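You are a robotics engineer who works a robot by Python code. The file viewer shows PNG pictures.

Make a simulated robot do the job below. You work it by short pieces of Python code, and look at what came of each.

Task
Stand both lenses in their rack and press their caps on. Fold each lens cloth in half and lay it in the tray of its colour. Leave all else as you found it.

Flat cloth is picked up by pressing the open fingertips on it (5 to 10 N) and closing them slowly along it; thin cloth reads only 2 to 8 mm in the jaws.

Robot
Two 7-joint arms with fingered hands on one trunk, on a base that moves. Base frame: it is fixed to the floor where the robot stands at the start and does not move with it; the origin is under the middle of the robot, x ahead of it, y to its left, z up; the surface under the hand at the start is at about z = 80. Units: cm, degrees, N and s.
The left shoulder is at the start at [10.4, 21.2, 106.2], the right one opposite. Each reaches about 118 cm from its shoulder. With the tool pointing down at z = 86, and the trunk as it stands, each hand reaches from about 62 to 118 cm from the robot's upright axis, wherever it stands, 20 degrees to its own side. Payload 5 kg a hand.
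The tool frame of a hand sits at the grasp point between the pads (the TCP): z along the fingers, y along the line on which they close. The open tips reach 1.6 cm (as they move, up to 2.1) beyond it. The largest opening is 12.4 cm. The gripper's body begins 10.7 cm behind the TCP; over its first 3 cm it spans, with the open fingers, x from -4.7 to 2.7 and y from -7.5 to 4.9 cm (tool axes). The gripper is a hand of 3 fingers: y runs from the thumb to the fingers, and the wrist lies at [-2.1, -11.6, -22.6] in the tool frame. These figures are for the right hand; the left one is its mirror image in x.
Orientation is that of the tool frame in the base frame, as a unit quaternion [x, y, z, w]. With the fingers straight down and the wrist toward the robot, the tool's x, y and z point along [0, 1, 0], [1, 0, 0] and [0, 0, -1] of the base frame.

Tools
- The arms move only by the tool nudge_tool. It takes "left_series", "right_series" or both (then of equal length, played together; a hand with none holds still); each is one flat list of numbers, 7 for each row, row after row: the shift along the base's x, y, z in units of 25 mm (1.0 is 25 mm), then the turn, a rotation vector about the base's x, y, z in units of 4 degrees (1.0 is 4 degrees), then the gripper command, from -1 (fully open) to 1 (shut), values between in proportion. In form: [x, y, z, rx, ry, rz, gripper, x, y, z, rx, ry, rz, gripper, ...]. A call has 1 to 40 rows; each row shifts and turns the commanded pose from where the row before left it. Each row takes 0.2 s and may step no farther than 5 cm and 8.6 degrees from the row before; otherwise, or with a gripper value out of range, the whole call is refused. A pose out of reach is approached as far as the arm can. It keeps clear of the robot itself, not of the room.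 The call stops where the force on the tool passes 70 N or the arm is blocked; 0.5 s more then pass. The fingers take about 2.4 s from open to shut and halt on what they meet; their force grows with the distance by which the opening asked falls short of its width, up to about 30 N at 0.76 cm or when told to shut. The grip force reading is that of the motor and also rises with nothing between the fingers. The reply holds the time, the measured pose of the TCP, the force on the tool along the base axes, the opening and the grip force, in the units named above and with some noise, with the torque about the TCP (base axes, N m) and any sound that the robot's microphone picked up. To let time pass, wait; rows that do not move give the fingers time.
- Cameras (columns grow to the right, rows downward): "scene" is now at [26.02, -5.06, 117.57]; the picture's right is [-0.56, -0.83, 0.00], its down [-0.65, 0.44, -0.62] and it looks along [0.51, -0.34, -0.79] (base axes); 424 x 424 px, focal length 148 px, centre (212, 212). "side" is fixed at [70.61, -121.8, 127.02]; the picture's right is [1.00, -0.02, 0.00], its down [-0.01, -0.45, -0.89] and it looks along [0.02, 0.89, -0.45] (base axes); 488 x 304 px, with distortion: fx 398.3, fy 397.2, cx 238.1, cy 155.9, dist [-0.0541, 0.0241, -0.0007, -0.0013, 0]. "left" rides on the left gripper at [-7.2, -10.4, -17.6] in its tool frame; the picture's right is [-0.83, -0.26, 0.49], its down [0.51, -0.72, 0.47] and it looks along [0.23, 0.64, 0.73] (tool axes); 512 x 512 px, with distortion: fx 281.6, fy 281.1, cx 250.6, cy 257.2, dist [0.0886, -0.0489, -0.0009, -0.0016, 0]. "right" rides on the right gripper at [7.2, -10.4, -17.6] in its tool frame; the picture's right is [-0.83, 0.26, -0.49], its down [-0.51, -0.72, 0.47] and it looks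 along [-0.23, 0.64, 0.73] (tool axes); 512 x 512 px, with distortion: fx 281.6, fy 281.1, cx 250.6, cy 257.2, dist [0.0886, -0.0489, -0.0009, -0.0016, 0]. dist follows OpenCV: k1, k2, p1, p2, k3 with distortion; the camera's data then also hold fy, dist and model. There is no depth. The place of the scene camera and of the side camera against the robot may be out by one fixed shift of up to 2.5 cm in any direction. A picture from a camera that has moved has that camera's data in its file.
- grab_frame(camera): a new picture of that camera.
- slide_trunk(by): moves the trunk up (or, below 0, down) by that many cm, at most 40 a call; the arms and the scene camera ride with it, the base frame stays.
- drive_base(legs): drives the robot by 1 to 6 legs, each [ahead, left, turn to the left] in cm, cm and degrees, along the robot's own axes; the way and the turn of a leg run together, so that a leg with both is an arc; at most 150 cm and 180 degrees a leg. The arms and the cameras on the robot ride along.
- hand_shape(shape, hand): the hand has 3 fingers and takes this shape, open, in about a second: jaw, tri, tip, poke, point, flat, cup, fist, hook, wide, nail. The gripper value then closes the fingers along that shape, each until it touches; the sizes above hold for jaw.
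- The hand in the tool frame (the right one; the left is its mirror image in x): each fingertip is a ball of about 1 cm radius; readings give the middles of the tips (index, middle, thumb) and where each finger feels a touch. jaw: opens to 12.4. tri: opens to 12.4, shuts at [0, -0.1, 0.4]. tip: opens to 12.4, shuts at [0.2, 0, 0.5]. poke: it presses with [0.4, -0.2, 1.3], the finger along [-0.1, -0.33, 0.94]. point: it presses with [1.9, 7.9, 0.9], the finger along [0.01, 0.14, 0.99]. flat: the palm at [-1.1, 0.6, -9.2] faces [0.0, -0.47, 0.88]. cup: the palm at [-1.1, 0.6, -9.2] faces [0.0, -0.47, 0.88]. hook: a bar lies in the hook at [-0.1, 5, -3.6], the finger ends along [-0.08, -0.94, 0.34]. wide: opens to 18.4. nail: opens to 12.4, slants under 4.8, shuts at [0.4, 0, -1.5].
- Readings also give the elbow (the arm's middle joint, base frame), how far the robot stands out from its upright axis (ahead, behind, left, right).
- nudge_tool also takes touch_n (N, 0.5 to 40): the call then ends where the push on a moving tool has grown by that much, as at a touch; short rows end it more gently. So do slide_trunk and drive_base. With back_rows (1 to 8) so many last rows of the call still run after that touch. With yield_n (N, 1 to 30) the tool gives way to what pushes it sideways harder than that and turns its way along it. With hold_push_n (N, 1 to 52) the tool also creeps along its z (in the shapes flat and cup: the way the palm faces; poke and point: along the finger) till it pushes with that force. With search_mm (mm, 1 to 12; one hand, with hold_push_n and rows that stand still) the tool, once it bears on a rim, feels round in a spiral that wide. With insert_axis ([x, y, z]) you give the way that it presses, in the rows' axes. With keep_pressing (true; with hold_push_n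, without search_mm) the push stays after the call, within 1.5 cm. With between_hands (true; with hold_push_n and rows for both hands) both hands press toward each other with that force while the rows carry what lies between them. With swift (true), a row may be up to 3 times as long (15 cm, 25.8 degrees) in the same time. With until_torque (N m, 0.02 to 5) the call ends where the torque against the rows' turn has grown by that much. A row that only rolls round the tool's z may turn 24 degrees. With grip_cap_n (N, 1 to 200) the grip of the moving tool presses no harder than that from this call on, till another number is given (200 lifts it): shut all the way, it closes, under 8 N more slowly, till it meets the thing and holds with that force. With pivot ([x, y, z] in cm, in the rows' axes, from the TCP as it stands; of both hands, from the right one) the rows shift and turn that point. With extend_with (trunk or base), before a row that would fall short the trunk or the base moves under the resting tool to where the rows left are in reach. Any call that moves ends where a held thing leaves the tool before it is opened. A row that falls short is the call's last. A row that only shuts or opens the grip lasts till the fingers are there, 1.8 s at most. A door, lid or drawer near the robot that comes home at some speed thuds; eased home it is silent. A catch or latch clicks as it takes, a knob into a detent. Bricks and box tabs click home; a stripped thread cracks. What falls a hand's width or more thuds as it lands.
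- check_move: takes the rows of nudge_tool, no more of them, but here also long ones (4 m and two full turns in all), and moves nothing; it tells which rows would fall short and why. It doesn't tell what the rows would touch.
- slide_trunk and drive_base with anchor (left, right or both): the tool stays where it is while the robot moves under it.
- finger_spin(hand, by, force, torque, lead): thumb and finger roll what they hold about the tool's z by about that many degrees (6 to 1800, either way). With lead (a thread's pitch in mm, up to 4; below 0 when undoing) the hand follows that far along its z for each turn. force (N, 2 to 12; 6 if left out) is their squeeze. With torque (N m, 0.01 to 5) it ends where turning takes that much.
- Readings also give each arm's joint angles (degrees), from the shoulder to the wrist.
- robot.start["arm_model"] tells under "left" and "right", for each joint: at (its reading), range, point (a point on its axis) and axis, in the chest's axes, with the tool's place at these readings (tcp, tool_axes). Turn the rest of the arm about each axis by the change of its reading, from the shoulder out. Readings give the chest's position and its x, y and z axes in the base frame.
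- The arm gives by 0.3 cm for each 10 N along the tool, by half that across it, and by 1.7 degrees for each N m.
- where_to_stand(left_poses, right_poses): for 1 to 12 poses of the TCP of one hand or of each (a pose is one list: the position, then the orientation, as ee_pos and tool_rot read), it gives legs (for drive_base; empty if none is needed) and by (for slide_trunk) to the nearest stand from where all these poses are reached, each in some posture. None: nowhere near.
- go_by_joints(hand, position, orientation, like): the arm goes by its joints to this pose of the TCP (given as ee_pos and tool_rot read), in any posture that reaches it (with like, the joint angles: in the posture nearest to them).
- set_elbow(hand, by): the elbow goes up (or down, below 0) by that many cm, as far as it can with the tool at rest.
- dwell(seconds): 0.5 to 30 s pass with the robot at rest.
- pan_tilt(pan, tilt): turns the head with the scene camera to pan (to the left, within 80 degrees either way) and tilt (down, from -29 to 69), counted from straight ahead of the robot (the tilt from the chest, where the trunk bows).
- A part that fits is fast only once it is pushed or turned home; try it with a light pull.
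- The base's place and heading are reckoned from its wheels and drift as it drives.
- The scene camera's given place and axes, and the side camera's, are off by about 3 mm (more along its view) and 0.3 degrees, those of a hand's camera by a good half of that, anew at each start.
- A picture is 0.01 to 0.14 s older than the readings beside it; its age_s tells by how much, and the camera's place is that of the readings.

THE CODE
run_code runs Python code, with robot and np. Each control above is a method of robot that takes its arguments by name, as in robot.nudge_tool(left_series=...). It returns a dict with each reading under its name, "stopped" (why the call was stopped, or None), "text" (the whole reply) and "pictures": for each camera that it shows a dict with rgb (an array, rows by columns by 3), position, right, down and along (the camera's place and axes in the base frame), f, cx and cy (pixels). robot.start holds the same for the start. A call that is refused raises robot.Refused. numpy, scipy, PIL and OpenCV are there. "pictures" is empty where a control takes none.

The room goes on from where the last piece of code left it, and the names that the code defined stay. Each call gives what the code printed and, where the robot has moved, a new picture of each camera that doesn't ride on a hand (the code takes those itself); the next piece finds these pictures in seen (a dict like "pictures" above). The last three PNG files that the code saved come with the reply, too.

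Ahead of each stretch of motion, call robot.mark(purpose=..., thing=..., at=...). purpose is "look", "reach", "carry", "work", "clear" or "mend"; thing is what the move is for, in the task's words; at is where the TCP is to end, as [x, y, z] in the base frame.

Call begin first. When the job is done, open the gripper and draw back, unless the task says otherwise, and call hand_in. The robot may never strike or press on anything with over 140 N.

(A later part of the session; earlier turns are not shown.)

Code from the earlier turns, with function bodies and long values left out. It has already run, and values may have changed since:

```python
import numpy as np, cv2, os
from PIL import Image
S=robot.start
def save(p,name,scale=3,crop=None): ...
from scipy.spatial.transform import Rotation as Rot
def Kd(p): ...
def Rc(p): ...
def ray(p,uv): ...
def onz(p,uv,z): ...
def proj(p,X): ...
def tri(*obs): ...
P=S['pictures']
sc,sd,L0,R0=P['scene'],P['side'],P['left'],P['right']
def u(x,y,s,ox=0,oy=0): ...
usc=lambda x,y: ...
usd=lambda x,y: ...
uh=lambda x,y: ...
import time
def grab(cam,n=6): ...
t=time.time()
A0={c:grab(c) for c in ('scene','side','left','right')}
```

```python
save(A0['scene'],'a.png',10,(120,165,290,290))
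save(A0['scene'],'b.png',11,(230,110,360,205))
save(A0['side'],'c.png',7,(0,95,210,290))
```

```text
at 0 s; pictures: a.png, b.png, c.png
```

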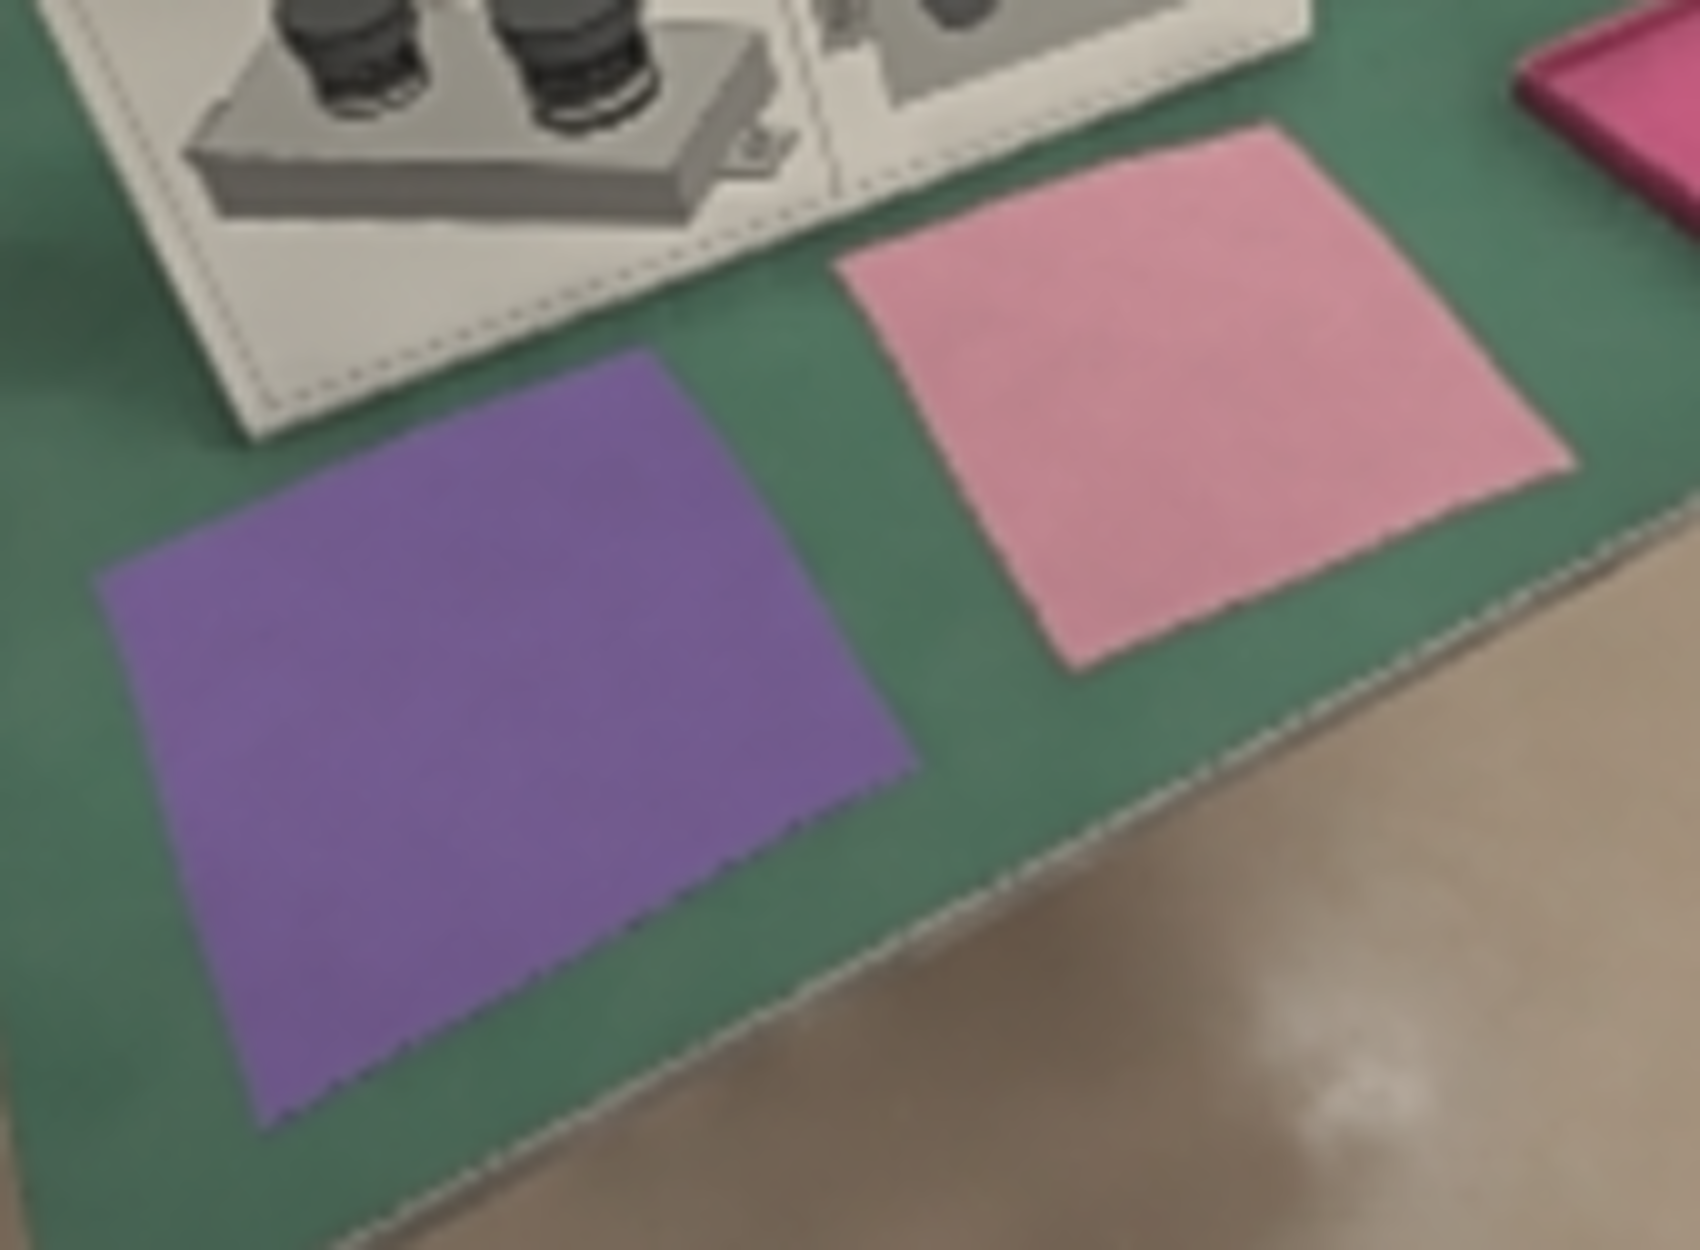

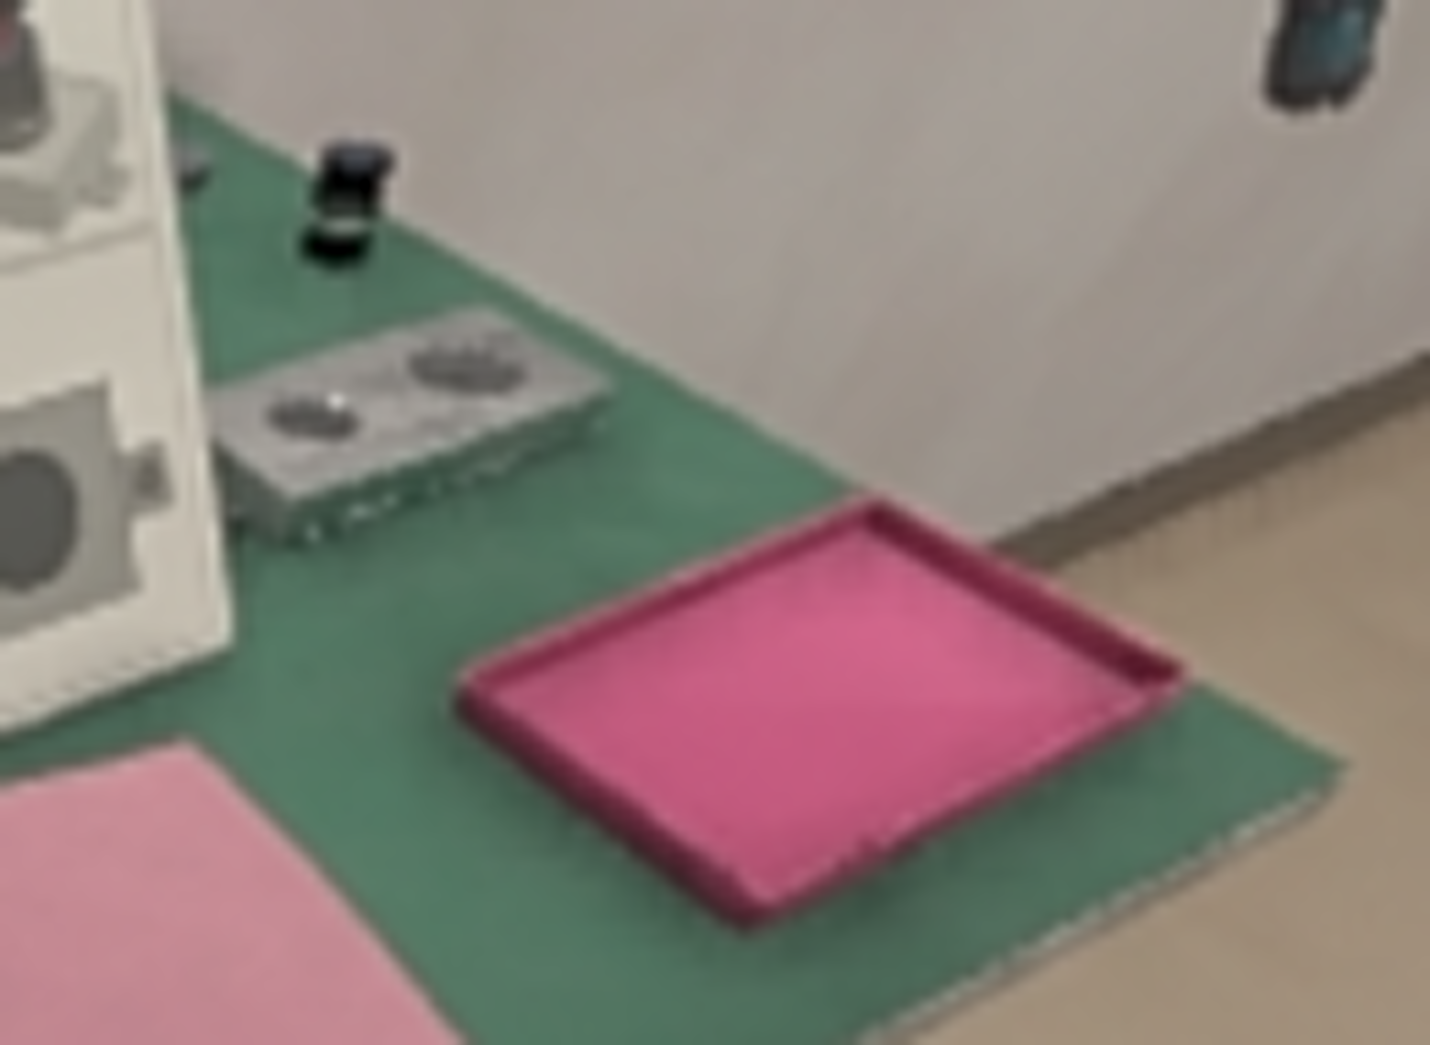

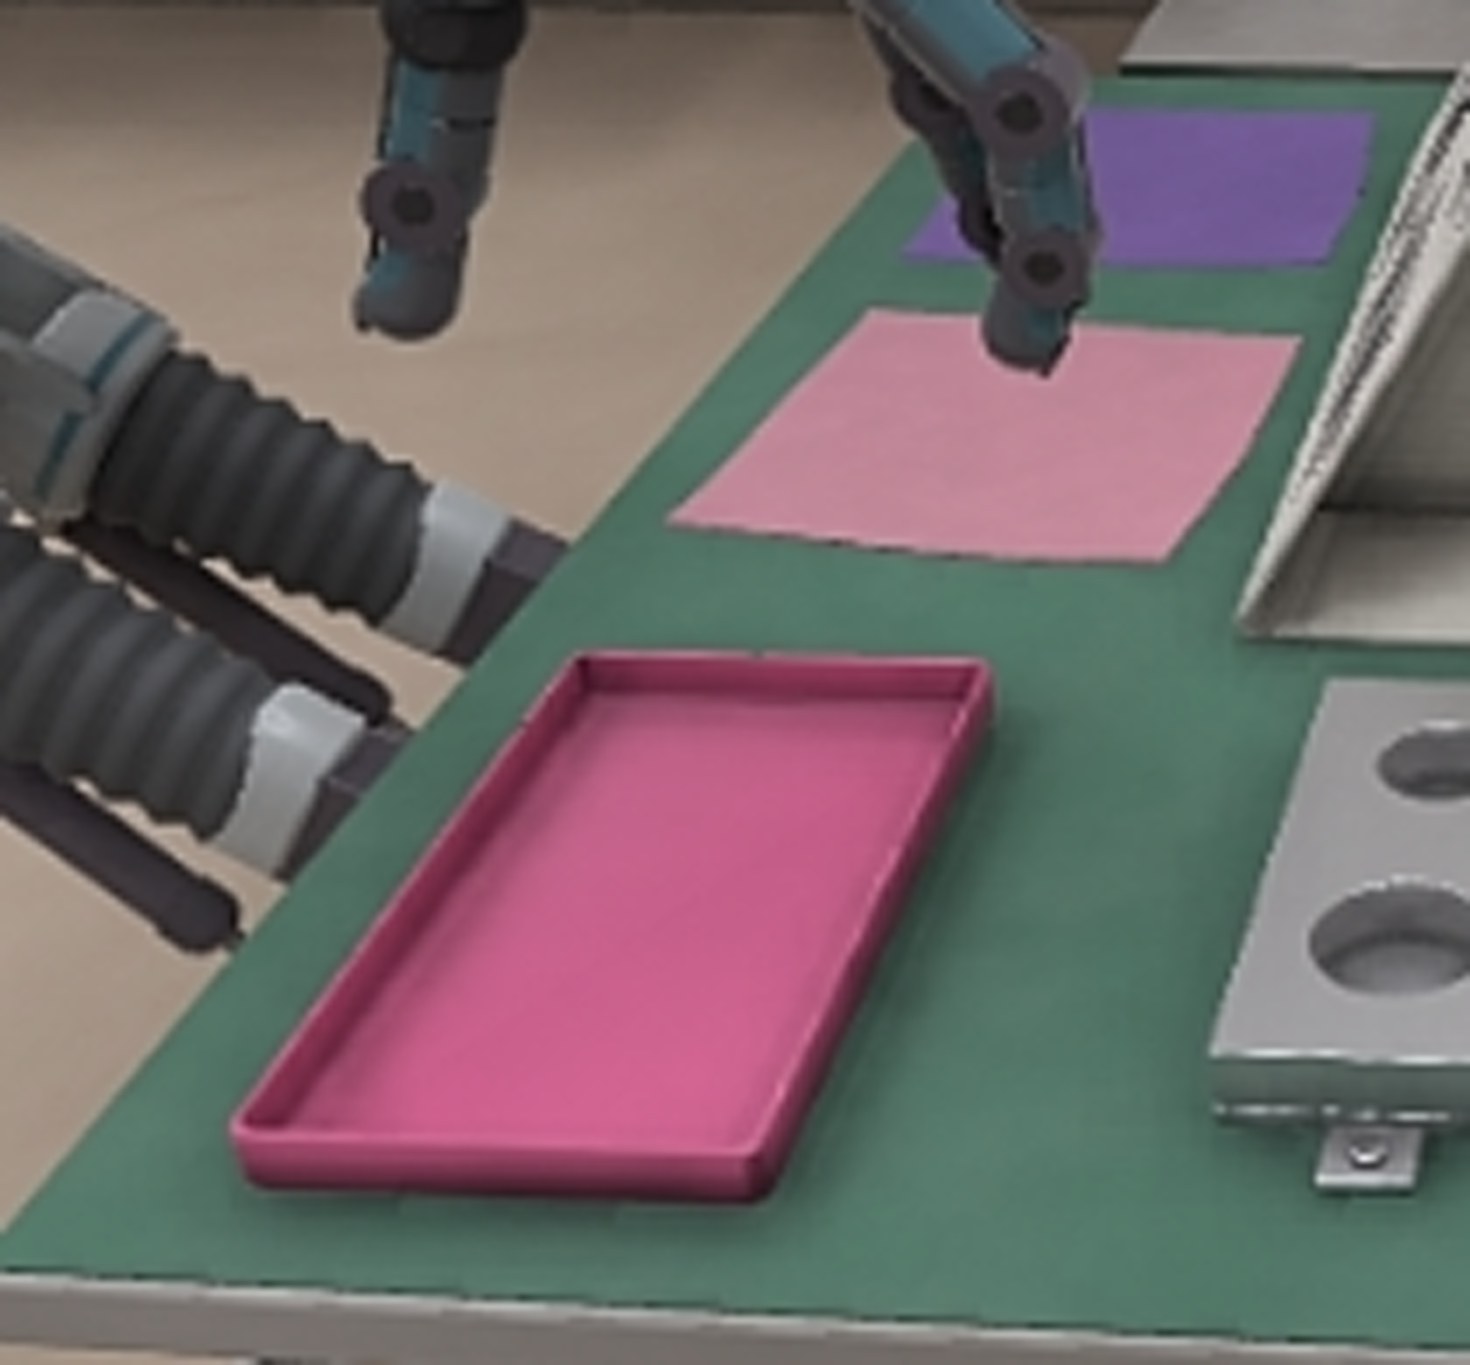

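```python
from scipy.optimize import least_squares
sA=lambda x,y:u(x,y,7,160,170); rB=lambda x,y:u(x,y,7,120,140); sC=lambda x,y:u(x,y,8,240,95)
cA=lambda x,y:u(x,y,10,120,165); cB=lambda x,y:u(x,y,11,230,110); sD=lambda x,y:u(x,y,7,0,95)
OBS={
'rk1':dict(side=sA(208,155),right=rB(139,746),scene=cB(292,500)),
'rk2':dict(side=sA(477,160),right=rB(351,514)),
'rk3':dict(side=sA(420,538),right=rB(959,934),scene=cB(482,303)),
'rk4':dict(side=sA(90,527),right=rB(843,1201),scene=cB(615,382)),
'hs':dict(side=sA(321,237),right=rB(425,742),scene=cB(312,418)),
'hb':dict(side=sA(281,413),right=rB(731,945),scene=cB(468,368)),
'screw':dict(side=sA(246,626),right=rB(904,1114)),
'bbase':dict(side=sA(723,127),right=rB(274,261)),
'capb':dict(side=sA(1191,318),right=rB(822,250)),
'caps':dict(side=sA(1302,607),right=rB(1138,464)),
'ls':dict(side=sA(858,521),scene=cB(357,158)),
'ptr1':dict(side=sA(886,92),right=rB(398,130)),
'pu_fl':dict(side=sD(1378,113),scene=cA(93,577),left=uh(607,770)),
'pu_fr':dict(side=sD(1328,264),scene=cA(648,343),left=uh(878,664)),
'pu_nr':dict(side=sD(897,261),scene=cA(922,766)),
'pi_fl':dict(side=sD(1303,338),scene=cA(830,263),left=uh(1011,605)),
'pi_fr':dict(side=sD(1166,561),scene=cA(1272,120),right=uh(38,494)),
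'pi_nr':dict(side=sD(665,521),scene=cA(1582,466)),
'pi_nl':dict(side=sD(868,310),scene=cA(1073,677)),
'tr_fl':dict(side=sD(990,661),scene=cB(460,678),right=uh(148,610)),
'tr_nl':dict(side=sD(577,653),scene=cB(760,905)),
'tr_nr':dict(side=sD(232,1131),scene=cB(1188,670)),
'tr_fr':dict(side=sD(757,1157),scene=cB(872,490)),
'b_lr':dict(side=sD(1238,625),scene=cB(232,645),right=uh(157,498)),
'b_ll':dict(scene=cA(254,442),left=uh(667,698)),
}
def adj(p,dp,dr):
    q=dict(p);R=Rot.from_rotvec(np.radians(dr)).as_matrix()
    q['position']=np.array(p['position'])+dp
    for k in('right','down','along'):q[k]=R@np.array(p[k])
    return q
names=list(OBS);cams=['side','scene','left','right']
X0=np.array([tri(*[(A0[c],uv) for c,uv in OBS[n].items()])[0] for n in names])
# fingertips seen by the side camera
def tips(r,h):
    return np.array(r[h+'_ee_pos'])+Rot.from_quat(r[h+'_tool_rot']).apply(np.array(r[h+'_fingertips']))
tp=tips(S,'right')
FT=[(tp[2],'side',sD(412,290)),(tp[1],'side',sD(1028,322))]
def unpack(x):
    sh=x[:3];C={}
    for i,c in enumerate(cams):
        C[c]=adj(A0[c],x[3+6*i:6+6*i]+(sh if c in('side','scene') else 0),x[6+6*i:9+6*i])
    return C,x[29:].reshape(-1,3),x[27],x[28]
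def res(x):
    C,X,zt,zr=unpack(x);r=list(x[:3]/1.5)
    for i,c in enumerate(cams):
        k=1 if c in('side','scene') else .55
        r+=list(x[3+6*i:6+6*i]/(.3*k))+list(x[6+6*i:9+6*i]/(.25*k))
    for n,Xi in zip(names,X):
        for c,uv in OBS[n].items(): r+=list((proj(C[c],Xi)[0]-uv)/.5)
        if n[:3] in('pu_','pi_'): r.append((Xi[2]-zt)/.1)
        if n[:2] in('rk','hs','hb'): r.append((Xi[2]-zr)/.03)
    for Xf,c,uv in FT: r+=list((proj(C[c],Xf)[0]-uv)/2.)
    return np.array(r)
sol=least_squares(res,np.r_[np.zeros(27),81.4,83.5,X0.ravel()],loss='soft_l1')
C0,X,zt,zr=unpack(sol.x);print(sol.cost,sol.x[:3],sol.x[3:27].reshape(4,6),zt,zr)
W=dict(zip(names,X))
for n in names: print(n,W[n],[np.round(proj(C0[c],W[n])[0]-uv,1) for c,uv in OBS[n].items()])
for Xf,c,uv in FT: print(proj(C0[c],Xf)[0]-uv)
```

```text
10.937356895738507 [ 0.64  0.11 -1.17] [[ 0.22  0.05  0.03 -0.02 -0.09  0.1 ]
 [-0.18 -0.04 -0.07  0.09  0.22 -0.06]
 [ 0.01 -0.   -0.02  0.01 -0.   -0.03]
 [ 0.02 -0.   -0.    0.    0.04 -0.05]] 80.22600017852366 82.44532928083505
rk1 [ 62.81 -51.74  82.44] [array([ 0.2, -0.5]), array([0. , 0.2]), array([ 0.1, -0.2])]
rk2 [ 70.75 -52.39  82.45] [array([0.3, 0.2]), array([-0.2,  0.2])]
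rk3 [ 69.38 -69.34  82.45] [array([-0.2,  0.2]), array([ 0. , -0.1]), array([-0.3,  0. ])]
rk4 [ 61.45 -68.73  82.44] [array([-0.2, -0.1]), array([ 0.2, -0.3]), array([0.3, 0.3])]
hs [ 66.36 -56.32  82.45] [array([0.1, 0. ]), array([-0.,  0.]), array([0.1, 0.3])]
hb [ 65.75 -64.29  82.44] [array([-0.1, -0.2]), array([0.2, 0. ]), array([-0.4,  0.3])]
screw [ 65.28 -70.15  80.56] [array([ 0.2, -0.1]), array([-0. ,  0.3])]
bbase [ 78.31 -47.3   80.43] [array([-0.,  0.]), array([ 0., -0.])]
capb [ 90.39 -58.85  81.17] [array([ 0., -0.]), array([-0.,  0.])]
caps [ 90.47 -70.65  81.14] [array([ 0.1, -0.2]), array([-0.1,  0.3])]
ls [ 79.52 -71.43  84.57] [array([-0.,  0.]), array([-0.1, -0.1])]
ptr1 [ 83.25 -47.87  81.98] [array([-0. ,  0.1]), array([ 0. , -0.1])]
pu_fl [60.1   1.66 80.24] [array([-0.1,  0.1]), array([-0.2,  0.2]), array([ 0.1, -0.1])]
pu_fr [ 59.33 -16.07  80.23] [array([-0.3,  0. ]), array([-0.3,  0.3]), array([ 0. , -0.2])]
pu_nr [ 41.5  -15.16  80.2 ] [array([ 0.1, -0.3]), array([0.1, 0. ])]
pi_fl [ 59.3  -23.37  80.25] [array([0.7, 0.1]), array([ 0.2, -0.4]), array([0. , 0.2])]
pi_fr [ 56.25 -40.91  80.26] [array([-0.2,  0.1]), array([-0.3,  0.4]), array([ 0.1, -0.1])]
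pi_nr [ 38.63 -37.81  80.22] [array([-0.3,  0. ]), array([-0.4, -0.2])]
pi_nl [ 41.45 -20.18  80.2 ] [array([-0.1, -0.2]), array([-0. , -0.1])]
tr_fl [ 52.39 -49.82  81.76] [array([-0. ,  0.5]), array([ 0.4, -0.4]), array([-0.1, -0.2])]
tr_nl [ 39.59 -48.78  81.61] [array([ 0.2, -0. ]), array([0.3, 0.1])]
tr_nr [ 38.56 -70.67  81.74] [array([-0., -0.]), array([-0., -0.])]
tr_fr [ 51.3  -71.64  81.77] [array([ 0.1, -0. ]), array([0.3, 0.1])]
b_lr [ 59.28 -45.81  80.61] [array([-0.1,  0.3]), array([-0. , -0.4]), array([-0.1, -0.1])]
b_ll [62.62 -4.06 80.1 ] [array([ 0.3, -0. ]), array([-0.1,  0. ])]
[0.62 0.17]
[0.26 0.6 ]
at 0 s; pictures: none, as the robot has not moved
```

```python
ZT=80.05
sdc=C0['side']
def width(p,a,b,z): return np.linalg.norm(onz(p,a,z)-onz(p,b,z))
print('hs',width(sdc,sA(256,240),sA(387,236),zr),'hb',width(sdc,sA(189,416),sA(373,411),zr))
print('capb',width(sdc,sA(1098,312),sA(1284,324),81.15),'caps',width(sdc,sA(1216,600),sA(1388,614),81.15))
print('ls',width(sdc,sA(784,518),sA(932,524),84.57))
print('ls base front',onz(sdc,sA(850,712),ZT),'lb base front',onz(sdc,sC(468,367),ZT))
pu=[onz(sdc,sC(*q),81.8) for q in[(293,373),(682,372),(843,705),(371,705)]];print('purple tray',np.array(pu))
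print('wall',onz(sdc,sC(750,108),ZT),onz(sdc,usd(1250,888),ZT))
print('board base',onz(sdc,sC(192,183),80.35))
print('table',onz(C0['scene'],usc(228,1222),ZT),onz(C0['scene'],cB(1348,765),ZT))
print('board top',tri((C0['right'],uh(405,18)),(sdc,usd(738,210)),(C0['scene'],usc(792,65))),tri((sdc,usd(754,98)),(C0['left'],uh(404,289))))
W['pu_nl']=onz(C0['scene'],cA(260,1137),80.2);print(W['pu_nl'])
def circ(c,r,n=48):
    a=np.linspace(0,2*np.pi,n);return np.array(c)+r*np.c_[np.cos(a),np.sin(a),0*a]
def overlay(p,curves,name,scale,crop,pts=(),gain=1):
    im=p['rgb'][crop[1]:crop[3],crop[0]:crop[2]]
    if gain!=1: im=(255*(im/255.)**(1/gain)).astype(np.uint8)
    im=np.ascontiguousarray(cv2.resize(im,None,fx=scale,fy=scale,interpolation=cv2.INTER_CUBIC))
    T=lambda X:((proj(p,X)-crop[:2]+.5)*scale-.5)
    cols=[(255,255,0),(255,0,0),(0,255,255),(0,255,0),(255,128,0),(255,0,255)]
    for i,c in enumerate(curves): cv2.polylines(im,[np.round(T(c)*16).astype(np.int32)],False,cols[i%6],1,cv2.LINE_AA,4)
    for q in pts: cv2.drawMarker(im,tuple(int(v) for v in np.round(T(q)[0])),(255,255,0),cv2.MARKER_CROSS,10,1)
    Image.fromarray(im).save(name)
lb=onz(sdc,sC(468,367),ZT)+[0.3,2.1,0]
for h in(5,5.5,6): print(h,onz(sdc,sC(479,202),ZT+h),width(sdc,sC(416,202),sC(542,203),ZT+h))
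ls=W['ls'].copy()
overlay(sdc,[circ(ls,1.65),circ([ls[0],ls[1],ZT],1.65),circ(W['hs'],1.75),circ(W['hb'],2.2),circ(W['capb'],2.35),circ([*W['capb'][:2],ZT],2.35),circ(W['caps'],1.9),circ([*W['caps'][:2],ZT],1.9)],'a.png',7,(160,170,380,290),gain=1.6)
overlay(sdc,[circ(lb,2.1),circ(lb+[0,0,5.5],2.1)],'b.png',16,(275,105,325,150),gain=1.6)
```

```text
hs 3.6494036706050834 hb 4.658558034024705
capb 5.08053849700001 caps 4.0462511705902795
ls 3.3803861888877003
ls base front [ 79.42 -72.81  80.05] lb base front [ 89.98 -21.76  80.05]
purple tray [[ 83.39 -25.97  81.8 ]
 [ 96.36 -26.06  81.8 ]
 [ 96.14 -47.78  81.8 ]
 [ 83.27 -47.54  81.8 ]]
wall [105.95   4.3   80.05] [ 99.46 -78.66  80.05]
board base [81.67 -4.92 80.35]
table [39.76  7.91 80.05] [ 33.26 -73.18  80.05]
board top (array([ 74.19, -46.95, 106.53]), array([0.16, 0.13, 0.17])) (array([ 77.38,  -5.18, 106.6 ]), array([0.16, 0.16]))
[42.28  2.67 80.2 ]
5 [ 90.46 -18.89  85.05] 4.381063445179282
5.5 [ 90.23 -20.15  85.55] 4.3274213048304775
6 [ 90.   -21.41  86.05] 4.273779164481676
at 0 s; pictures: a.png, b.png
```

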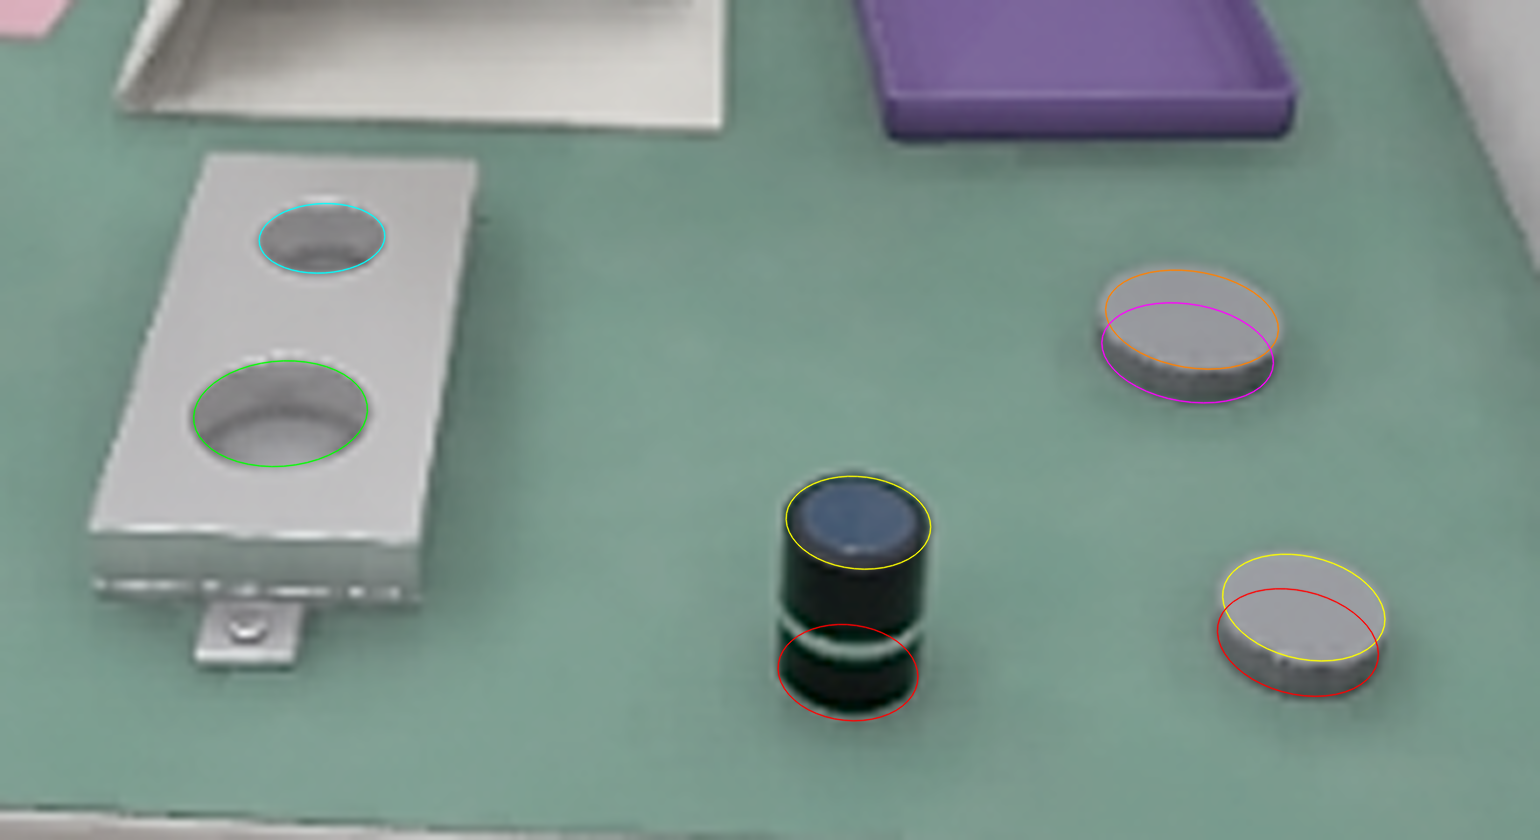

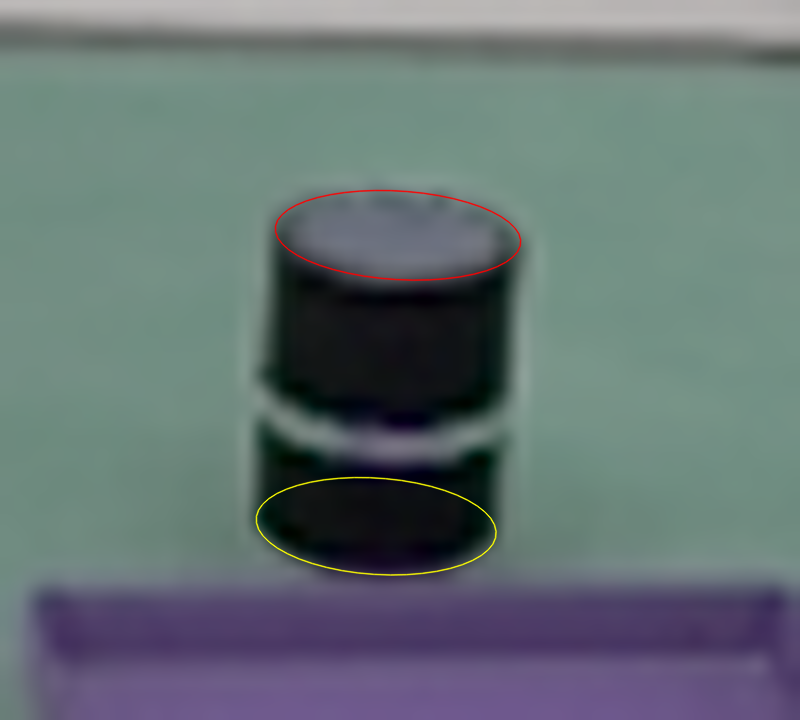

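```python
AM=S['arm_model']
def chest(r): return np.array(r['chest position']),np.array(r['chest axes']).T
def fk(h,q,ch):
    m=AM[h];R=np.eye(3);t=np.zeros(3);pts=[];axs=[]
    for i in range(7):
        a=np.array(m['axis'][i]);a/=np.linalg.norm(a);p=np.array(m['point'][i])
        pts.append(R@p+t);axs.append(R@a)
        Ri=Rot.from_rotvec(a*np.radians(q[i]-m['at'][i])).as_matrix()
        t=R@(p-Ri@p)+t;R=R@Ri
    c,Cx=ch
    return Cx@(R@np.array(m['tcp'])+t)+c,Cx@R@np.array(m['tool_axes']).T,np.array(pts)@Cx.T+c,np.array(axs)@Cx.T
ch0=chest(S)
cur=[]
for h in('left','right'):
    p,R,pts,_=fk(h,S[h+'_joint angles'],ch0);print(h,p,R,pts,np.linalg.norm(pts[3]-pts[1]),np.linalg.norm(pts[5]-pts[3]))
    cur.append(np.vstack([pts[1],pts[3],pts[5],pts[6],p]))
overlay(sdc,cur,'a.png',5,(0,0,290,200),pts=[A0['right']['position'],A0['left']['position'],cur[0][2],cur[1][2]],gain=1.3)
overlay(C0['scene'],[cur[0][2:],cur[1][2:]],'b.png',3,(0,0,424,424),gain=1.3)
def Rtool(yaw=0,pitch=0,roll=0):
    # yaw about base z; pitch about tool x; roll about tool y
    B=np.array([[0,1,0],[1,0,0],[0,0,-1.]]).T
    return Rot.from_euler('z',yaw,degrees=True).as_matrix()@B@Rot.from_euler('YX',[roll,pitch],degrees=True).as_matrix()
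def pose(p,R): return [*map(float,p),*map(float,Rot.from_matrix(R).as_quat())]
for nm,kw in dict(
 rack=dict(right_poses=[pose([79.5,-71.2,84],Rtool(-20)),pose([66,-56,85],Rtool(-20)),pose([90.5,-70.6,81.6],Rtool(-20))]),
 bigR=dict(right_poses=[pose([90.3,-19.7,84.5],Rtool(80))]),
 bigL=dict(left_poses=[pose([90.3,-19.7,84.5],Rtool(-80))]),
 clothR=dict(right_poses=[pose([42,-30,81.6],Rtool(0)),pose([56,-32,81.6],Rtool(0))]),
 clothR2=dict(right_poses=[pose([44,-7,81.6],Rtool(0)),pose([58,-7,81.6],Rtool(0))]),
 clothL=dict(left_poses=[pose([44,-7,81.6],Rtool(0)),pose([58,-7,81.6],Rtool(0))]),
 ).items(): print(nm,robot.where_to_stand(**kw))
```

```text
left [ 59.98  -2.84 102.41] [[-0.  1.  0.]
 [ 1.  0. -0.]
 [-0.  0. -1.]] [[ 10.39  12.85 106.16]
 [ 10.39  21.23 106.16]
 [ 23.24  27.61 106.13]
 [ 54.66  39.64 107.74]
 [ 54.99  26.44 113.91]
 [ 48.39  -0.69 124.95]
 [ 51.7   -0.69 120.56]] 47.97139548774319 44.297421456080755
right [ 50.92 -63.22 100.35] [[ 0.  1.  0.]
 [ 1. -0.  0.]
 [ 0.  0. -1.]] [[ 10.39 -12.74 106.16]
 [ 10.39 -21.11 106.16]
 [  7.6  -29.   117.83]
 [  3.92 -49.5  144.29]
 [ 15.63 -56.39 139.02]
 [ 39.33 -65.35 122.9 ]
 [ 42.64 -65.35 118.51]] 47.97517237280539 44.29837901237476
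rack {'stopped': None, 'text': 'legs: [[7.5, -7.5, 0.0]]\nby: 0.0', 'legs': [[7.5, -7.5, 0.0]], 'by': 0.0, 'pictures': {}}
bigR {'stopped': None, 'text': 'legs: [[7.5, 0.0, 0.0]]\nby: 0.0', 'legs': [[7.5, 0.0, 0.0]], 'by': 0.0, 'pictures': {}}
bigL {'stopped': None, 'text': 'legs: [[15.0, 0.0, 0.0]]\nby: 0.0', 'legs': [[15.0, 0.0, 0.0]], 'by': 0.0, 'pictures': {}}
clothR {'stopped': None, 'text': 'legs: [[-15.0, 0.0, 0.0]]\nby: 0.0', 'legs': [[-15.0, 0.0, 0.0]], 'by': 0.0, 'pictures': {}}
clothR2 {'stopped': None, 'text': 'legs: []\nby: 20.0', 'legs': [], 'by': 20.0, 'pictures': {}}
clothL {'stopped': None, 'text': 'legs: []\nby: 10.0', 'legs': [], 'by': 10.0, 'pictures': {}}
at 0 s; pictures: scene, side, a.png, b.png
```

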